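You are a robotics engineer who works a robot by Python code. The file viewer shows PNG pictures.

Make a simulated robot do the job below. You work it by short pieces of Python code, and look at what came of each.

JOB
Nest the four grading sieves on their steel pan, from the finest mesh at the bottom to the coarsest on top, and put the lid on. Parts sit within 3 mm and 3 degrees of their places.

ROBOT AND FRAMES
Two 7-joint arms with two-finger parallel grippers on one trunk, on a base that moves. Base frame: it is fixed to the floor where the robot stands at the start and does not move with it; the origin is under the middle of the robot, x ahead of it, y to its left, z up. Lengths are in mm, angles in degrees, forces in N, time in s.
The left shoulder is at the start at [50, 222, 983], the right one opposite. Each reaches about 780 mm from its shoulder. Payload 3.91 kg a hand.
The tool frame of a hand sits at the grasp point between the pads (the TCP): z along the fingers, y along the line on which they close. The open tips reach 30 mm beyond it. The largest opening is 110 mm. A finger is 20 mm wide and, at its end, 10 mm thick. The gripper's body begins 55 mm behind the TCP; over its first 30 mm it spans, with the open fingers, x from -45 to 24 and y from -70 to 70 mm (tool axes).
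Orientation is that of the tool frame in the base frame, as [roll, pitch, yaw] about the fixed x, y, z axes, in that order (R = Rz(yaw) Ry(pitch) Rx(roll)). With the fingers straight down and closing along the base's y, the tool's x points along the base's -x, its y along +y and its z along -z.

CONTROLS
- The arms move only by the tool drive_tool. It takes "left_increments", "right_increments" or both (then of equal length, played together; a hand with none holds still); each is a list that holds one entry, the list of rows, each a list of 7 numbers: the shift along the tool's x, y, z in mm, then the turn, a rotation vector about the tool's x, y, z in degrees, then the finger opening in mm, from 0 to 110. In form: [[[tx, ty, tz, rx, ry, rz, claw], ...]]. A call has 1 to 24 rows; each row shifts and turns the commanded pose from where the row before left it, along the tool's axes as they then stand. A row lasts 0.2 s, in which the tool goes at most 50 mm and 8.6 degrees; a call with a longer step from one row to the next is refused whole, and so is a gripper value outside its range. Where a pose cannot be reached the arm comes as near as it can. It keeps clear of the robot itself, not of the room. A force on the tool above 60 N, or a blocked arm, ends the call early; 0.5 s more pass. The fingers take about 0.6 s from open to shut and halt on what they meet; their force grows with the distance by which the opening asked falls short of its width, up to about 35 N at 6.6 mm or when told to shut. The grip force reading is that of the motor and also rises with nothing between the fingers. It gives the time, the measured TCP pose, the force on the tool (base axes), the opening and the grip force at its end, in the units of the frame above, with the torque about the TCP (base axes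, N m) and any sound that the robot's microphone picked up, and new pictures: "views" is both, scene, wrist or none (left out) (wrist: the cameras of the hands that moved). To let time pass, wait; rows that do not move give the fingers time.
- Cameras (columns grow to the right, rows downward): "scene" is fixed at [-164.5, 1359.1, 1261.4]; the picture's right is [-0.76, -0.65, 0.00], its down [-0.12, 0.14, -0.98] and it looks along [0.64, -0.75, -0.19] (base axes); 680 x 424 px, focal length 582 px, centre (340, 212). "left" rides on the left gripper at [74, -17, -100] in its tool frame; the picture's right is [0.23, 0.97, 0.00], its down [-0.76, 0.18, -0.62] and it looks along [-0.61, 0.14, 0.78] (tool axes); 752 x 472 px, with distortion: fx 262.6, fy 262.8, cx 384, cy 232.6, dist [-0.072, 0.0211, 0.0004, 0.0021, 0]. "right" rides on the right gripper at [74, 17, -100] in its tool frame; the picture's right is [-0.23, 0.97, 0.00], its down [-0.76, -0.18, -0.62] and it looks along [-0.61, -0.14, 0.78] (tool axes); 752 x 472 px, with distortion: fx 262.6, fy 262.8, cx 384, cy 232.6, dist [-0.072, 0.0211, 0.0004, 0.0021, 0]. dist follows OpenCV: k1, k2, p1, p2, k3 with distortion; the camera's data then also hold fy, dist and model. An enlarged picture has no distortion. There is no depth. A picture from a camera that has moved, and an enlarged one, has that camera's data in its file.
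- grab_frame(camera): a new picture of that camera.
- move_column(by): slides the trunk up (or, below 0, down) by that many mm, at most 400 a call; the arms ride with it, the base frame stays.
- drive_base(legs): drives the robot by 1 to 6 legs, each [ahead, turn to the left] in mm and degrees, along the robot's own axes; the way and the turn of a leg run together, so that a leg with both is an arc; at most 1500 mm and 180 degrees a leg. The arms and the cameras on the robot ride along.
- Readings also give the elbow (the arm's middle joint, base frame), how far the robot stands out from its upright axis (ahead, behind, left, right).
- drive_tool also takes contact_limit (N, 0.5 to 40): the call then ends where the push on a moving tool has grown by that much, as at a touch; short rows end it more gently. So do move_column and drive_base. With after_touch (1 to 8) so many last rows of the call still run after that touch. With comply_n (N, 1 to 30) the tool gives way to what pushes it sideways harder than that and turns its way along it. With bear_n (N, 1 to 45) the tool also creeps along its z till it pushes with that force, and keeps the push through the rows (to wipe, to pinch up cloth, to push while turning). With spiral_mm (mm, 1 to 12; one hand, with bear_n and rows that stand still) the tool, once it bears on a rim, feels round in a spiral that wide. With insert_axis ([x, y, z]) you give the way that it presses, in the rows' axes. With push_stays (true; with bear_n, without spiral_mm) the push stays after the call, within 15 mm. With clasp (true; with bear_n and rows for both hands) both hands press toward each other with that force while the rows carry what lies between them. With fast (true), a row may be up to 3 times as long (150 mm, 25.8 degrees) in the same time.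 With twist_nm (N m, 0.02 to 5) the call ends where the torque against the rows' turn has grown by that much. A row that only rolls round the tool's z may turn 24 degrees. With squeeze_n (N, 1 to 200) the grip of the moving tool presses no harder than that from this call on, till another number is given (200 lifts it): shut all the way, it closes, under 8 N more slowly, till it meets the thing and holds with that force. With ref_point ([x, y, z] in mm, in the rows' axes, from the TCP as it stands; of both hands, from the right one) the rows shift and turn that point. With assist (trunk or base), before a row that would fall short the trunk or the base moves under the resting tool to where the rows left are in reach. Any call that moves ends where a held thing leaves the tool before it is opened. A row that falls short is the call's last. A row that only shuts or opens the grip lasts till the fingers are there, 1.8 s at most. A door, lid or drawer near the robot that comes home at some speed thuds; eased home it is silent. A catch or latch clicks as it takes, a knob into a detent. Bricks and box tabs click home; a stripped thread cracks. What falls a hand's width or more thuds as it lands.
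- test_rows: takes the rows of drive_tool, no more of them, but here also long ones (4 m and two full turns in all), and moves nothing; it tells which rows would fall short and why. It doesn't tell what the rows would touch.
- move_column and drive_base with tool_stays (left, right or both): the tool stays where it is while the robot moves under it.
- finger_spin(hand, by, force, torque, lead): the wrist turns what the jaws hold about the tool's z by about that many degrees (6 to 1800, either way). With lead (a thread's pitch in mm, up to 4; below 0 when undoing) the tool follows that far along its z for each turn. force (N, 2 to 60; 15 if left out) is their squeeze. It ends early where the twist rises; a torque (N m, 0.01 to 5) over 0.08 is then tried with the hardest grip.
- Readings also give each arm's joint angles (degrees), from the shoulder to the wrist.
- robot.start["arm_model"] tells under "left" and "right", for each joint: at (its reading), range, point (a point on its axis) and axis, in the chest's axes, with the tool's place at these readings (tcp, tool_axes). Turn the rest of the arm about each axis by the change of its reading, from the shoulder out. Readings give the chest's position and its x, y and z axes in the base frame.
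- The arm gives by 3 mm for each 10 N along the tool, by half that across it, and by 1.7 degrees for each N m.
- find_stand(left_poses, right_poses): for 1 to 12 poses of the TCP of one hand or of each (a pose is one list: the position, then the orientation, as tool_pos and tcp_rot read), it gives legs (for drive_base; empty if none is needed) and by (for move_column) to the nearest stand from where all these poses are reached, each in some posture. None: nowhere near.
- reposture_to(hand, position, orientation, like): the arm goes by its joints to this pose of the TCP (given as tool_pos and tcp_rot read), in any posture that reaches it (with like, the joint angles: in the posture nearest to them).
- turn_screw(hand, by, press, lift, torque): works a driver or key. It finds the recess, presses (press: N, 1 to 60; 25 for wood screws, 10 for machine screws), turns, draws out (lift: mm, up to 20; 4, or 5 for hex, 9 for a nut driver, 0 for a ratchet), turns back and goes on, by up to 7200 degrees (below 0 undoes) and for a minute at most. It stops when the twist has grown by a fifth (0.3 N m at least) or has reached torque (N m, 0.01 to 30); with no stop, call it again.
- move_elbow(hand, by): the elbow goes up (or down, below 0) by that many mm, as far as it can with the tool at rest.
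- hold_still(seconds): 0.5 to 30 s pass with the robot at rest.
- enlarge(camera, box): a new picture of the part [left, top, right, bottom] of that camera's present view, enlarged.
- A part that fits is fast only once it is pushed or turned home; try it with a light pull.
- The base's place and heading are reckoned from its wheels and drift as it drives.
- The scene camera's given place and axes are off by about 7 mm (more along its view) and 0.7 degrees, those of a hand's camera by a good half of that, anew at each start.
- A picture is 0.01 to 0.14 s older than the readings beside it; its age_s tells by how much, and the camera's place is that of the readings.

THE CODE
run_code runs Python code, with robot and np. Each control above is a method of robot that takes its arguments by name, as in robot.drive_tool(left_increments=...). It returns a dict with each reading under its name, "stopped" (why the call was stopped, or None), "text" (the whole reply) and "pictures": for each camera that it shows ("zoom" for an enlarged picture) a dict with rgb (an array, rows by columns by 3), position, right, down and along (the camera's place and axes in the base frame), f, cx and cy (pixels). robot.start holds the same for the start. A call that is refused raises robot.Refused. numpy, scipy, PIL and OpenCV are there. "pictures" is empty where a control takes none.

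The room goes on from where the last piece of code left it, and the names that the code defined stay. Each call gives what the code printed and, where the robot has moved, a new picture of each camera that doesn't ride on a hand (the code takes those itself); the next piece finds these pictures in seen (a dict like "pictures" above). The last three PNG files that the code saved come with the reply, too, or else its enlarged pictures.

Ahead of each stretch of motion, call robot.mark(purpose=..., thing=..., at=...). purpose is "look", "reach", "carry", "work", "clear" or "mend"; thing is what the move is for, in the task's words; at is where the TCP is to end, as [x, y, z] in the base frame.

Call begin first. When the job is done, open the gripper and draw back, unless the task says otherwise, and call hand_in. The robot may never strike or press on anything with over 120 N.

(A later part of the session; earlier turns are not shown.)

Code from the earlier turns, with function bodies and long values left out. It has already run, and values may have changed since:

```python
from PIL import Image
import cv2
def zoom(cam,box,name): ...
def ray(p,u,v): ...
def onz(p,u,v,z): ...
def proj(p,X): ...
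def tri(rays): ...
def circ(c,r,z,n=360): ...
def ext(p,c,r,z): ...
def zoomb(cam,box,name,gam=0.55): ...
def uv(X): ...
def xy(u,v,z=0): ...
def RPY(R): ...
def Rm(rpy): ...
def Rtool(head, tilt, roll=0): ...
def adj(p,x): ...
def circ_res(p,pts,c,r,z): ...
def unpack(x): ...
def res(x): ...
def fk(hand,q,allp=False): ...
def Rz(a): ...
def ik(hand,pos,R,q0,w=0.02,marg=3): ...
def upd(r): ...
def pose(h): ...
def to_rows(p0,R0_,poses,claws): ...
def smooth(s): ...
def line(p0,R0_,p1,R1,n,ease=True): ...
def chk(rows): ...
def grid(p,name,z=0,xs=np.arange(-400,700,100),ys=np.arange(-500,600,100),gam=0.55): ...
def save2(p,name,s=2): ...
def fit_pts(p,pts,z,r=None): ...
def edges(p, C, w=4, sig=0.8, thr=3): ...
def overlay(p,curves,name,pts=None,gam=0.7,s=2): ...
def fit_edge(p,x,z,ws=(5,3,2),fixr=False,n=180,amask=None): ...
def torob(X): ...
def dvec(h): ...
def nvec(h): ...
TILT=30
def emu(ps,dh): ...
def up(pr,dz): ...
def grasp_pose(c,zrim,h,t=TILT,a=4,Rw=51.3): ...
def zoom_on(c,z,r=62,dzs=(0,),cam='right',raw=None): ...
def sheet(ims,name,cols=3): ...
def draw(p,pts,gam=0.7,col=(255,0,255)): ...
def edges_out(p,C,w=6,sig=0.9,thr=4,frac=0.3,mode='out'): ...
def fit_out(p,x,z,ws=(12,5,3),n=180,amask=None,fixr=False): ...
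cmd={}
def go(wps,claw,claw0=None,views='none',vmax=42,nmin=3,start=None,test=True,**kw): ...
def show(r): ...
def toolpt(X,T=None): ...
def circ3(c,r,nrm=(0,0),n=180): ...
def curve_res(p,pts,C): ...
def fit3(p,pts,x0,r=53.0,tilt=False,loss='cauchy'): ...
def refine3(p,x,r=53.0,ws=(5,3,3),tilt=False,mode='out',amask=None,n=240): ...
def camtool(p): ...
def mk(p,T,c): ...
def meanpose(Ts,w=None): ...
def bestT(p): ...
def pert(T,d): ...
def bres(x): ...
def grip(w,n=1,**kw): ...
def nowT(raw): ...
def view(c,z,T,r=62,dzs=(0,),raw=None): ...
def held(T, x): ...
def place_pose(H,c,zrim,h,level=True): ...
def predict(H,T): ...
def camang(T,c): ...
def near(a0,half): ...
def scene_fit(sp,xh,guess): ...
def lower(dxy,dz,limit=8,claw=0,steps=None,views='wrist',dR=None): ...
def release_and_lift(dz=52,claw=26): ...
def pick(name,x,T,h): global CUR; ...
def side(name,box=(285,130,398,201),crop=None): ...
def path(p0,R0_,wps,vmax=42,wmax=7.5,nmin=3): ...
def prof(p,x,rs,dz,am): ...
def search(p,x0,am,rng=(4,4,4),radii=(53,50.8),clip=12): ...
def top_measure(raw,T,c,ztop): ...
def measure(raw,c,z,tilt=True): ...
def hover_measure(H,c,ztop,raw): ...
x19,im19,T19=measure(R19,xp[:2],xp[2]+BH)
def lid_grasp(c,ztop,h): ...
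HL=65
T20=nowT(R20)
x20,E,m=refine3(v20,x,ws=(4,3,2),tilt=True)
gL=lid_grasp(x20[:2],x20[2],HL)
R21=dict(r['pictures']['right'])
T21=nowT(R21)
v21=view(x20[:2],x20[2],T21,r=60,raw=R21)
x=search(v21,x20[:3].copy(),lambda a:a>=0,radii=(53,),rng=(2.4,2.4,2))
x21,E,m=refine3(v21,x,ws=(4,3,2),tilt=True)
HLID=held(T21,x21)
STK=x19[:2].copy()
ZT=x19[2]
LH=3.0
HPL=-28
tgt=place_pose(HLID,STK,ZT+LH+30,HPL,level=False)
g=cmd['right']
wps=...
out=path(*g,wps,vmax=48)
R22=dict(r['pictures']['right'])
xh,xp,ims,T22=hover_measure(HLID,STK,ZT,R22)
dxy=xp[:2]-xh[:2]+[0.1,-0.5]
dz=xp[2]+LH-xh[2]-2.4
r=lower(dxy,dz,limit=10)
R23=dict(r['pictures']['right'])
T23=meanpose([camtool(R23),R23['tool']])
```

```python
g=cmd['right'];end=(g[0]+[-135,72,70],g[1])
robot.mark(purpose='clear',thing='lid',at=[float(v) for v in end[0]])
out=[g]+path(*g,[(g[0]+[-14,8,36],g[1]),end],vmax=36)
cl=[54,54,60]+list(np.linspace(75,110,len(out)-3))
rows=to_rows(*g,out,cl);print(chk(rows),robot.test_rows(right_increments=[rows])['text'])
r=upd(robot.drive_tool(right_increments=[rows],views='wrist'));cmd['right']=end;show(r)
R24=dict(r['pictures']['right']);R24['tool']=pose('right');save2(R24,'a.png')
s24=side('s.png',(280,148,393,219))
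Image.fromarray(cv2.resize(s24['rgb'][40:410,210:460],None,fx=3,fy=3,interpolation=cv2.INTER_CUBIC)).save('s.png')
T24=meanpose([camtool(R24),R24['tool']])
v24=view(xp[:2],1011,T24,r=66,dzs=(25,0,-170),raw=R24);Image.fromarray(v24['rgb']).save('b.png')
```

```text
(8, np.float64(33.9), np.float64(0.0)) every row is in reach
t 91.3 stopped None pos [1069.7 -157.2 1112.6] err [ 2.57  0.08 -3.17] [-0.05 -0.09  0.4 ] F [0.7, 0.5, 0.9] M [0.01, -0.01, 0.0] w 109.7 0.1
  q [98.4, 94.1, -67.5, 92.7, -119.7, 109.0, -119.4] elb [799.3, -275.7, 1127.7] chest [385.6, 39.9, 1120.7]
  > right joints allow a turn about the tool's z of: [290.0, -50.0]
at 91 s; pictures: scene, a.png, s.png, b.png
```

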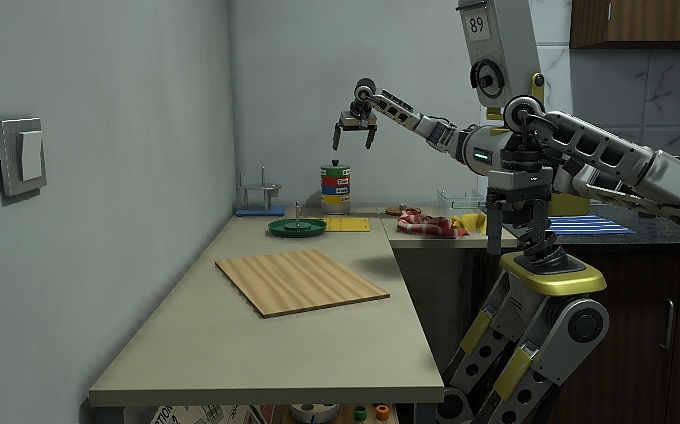

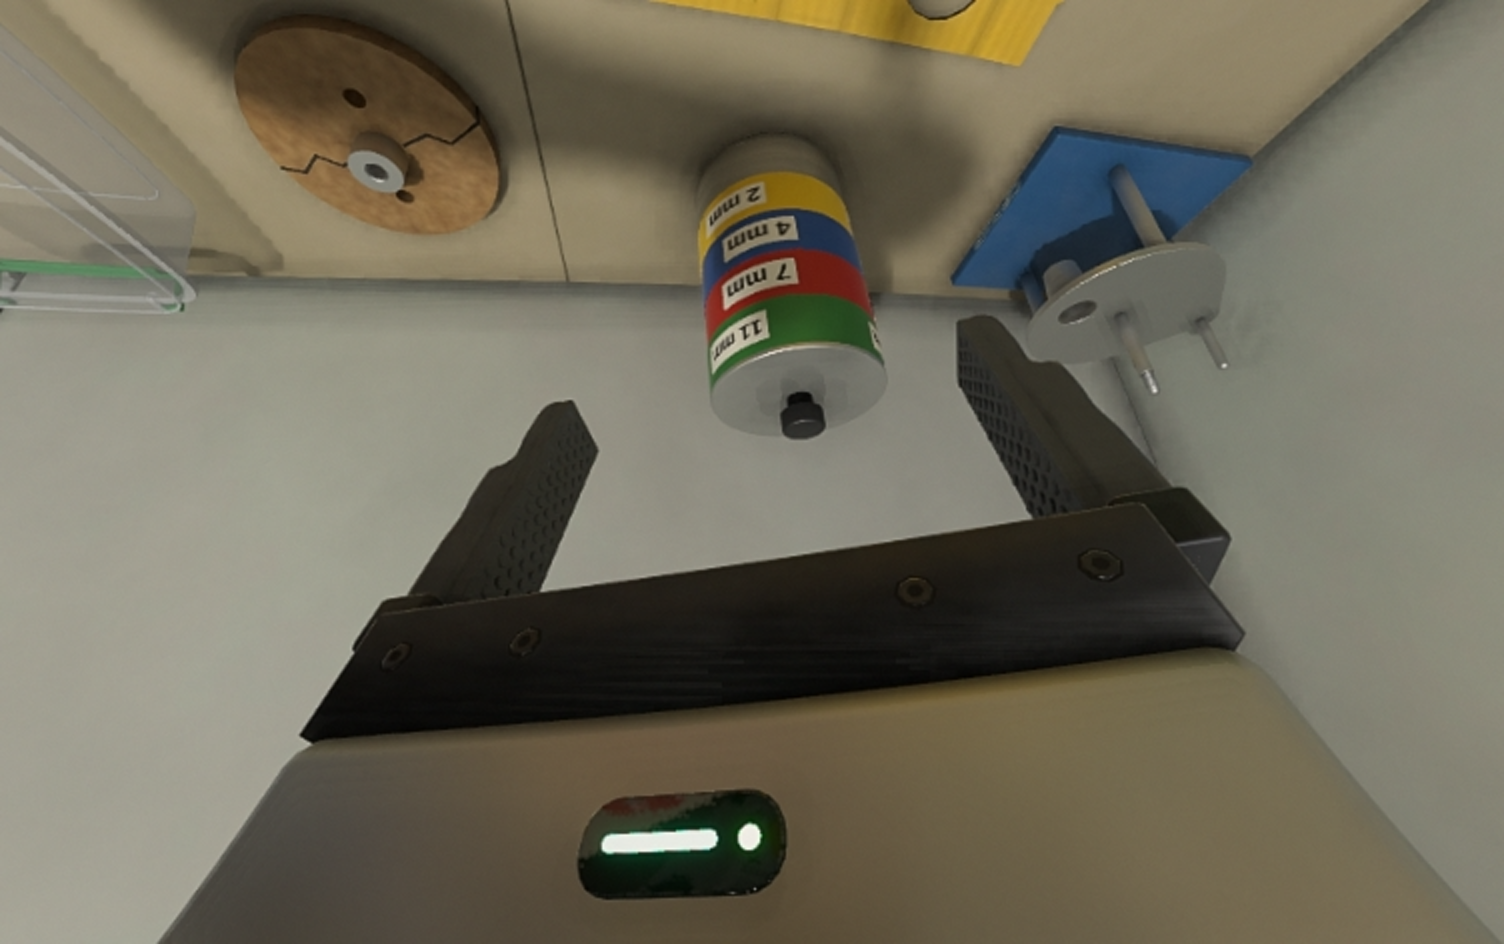

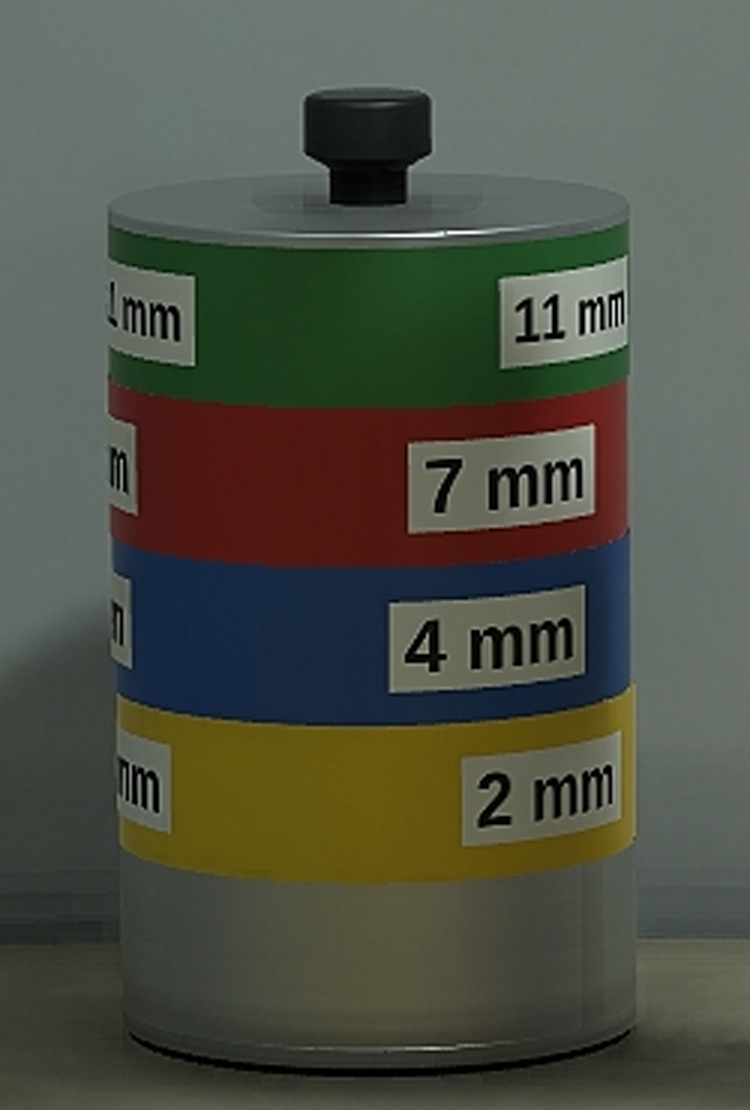

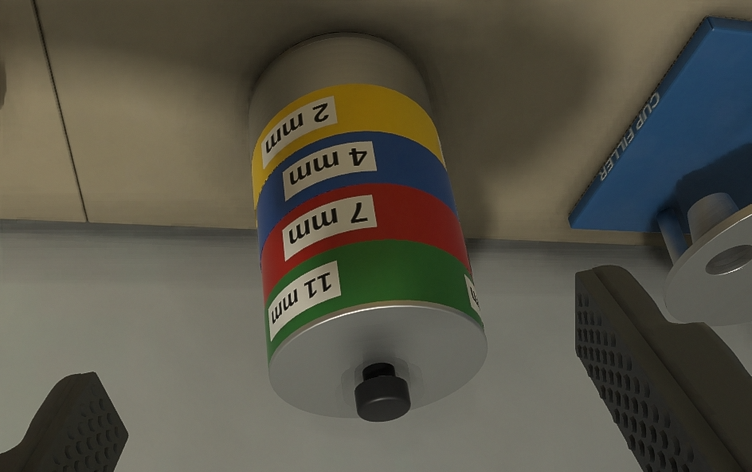

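Request:
hand_in()

```text
Handed in.
```

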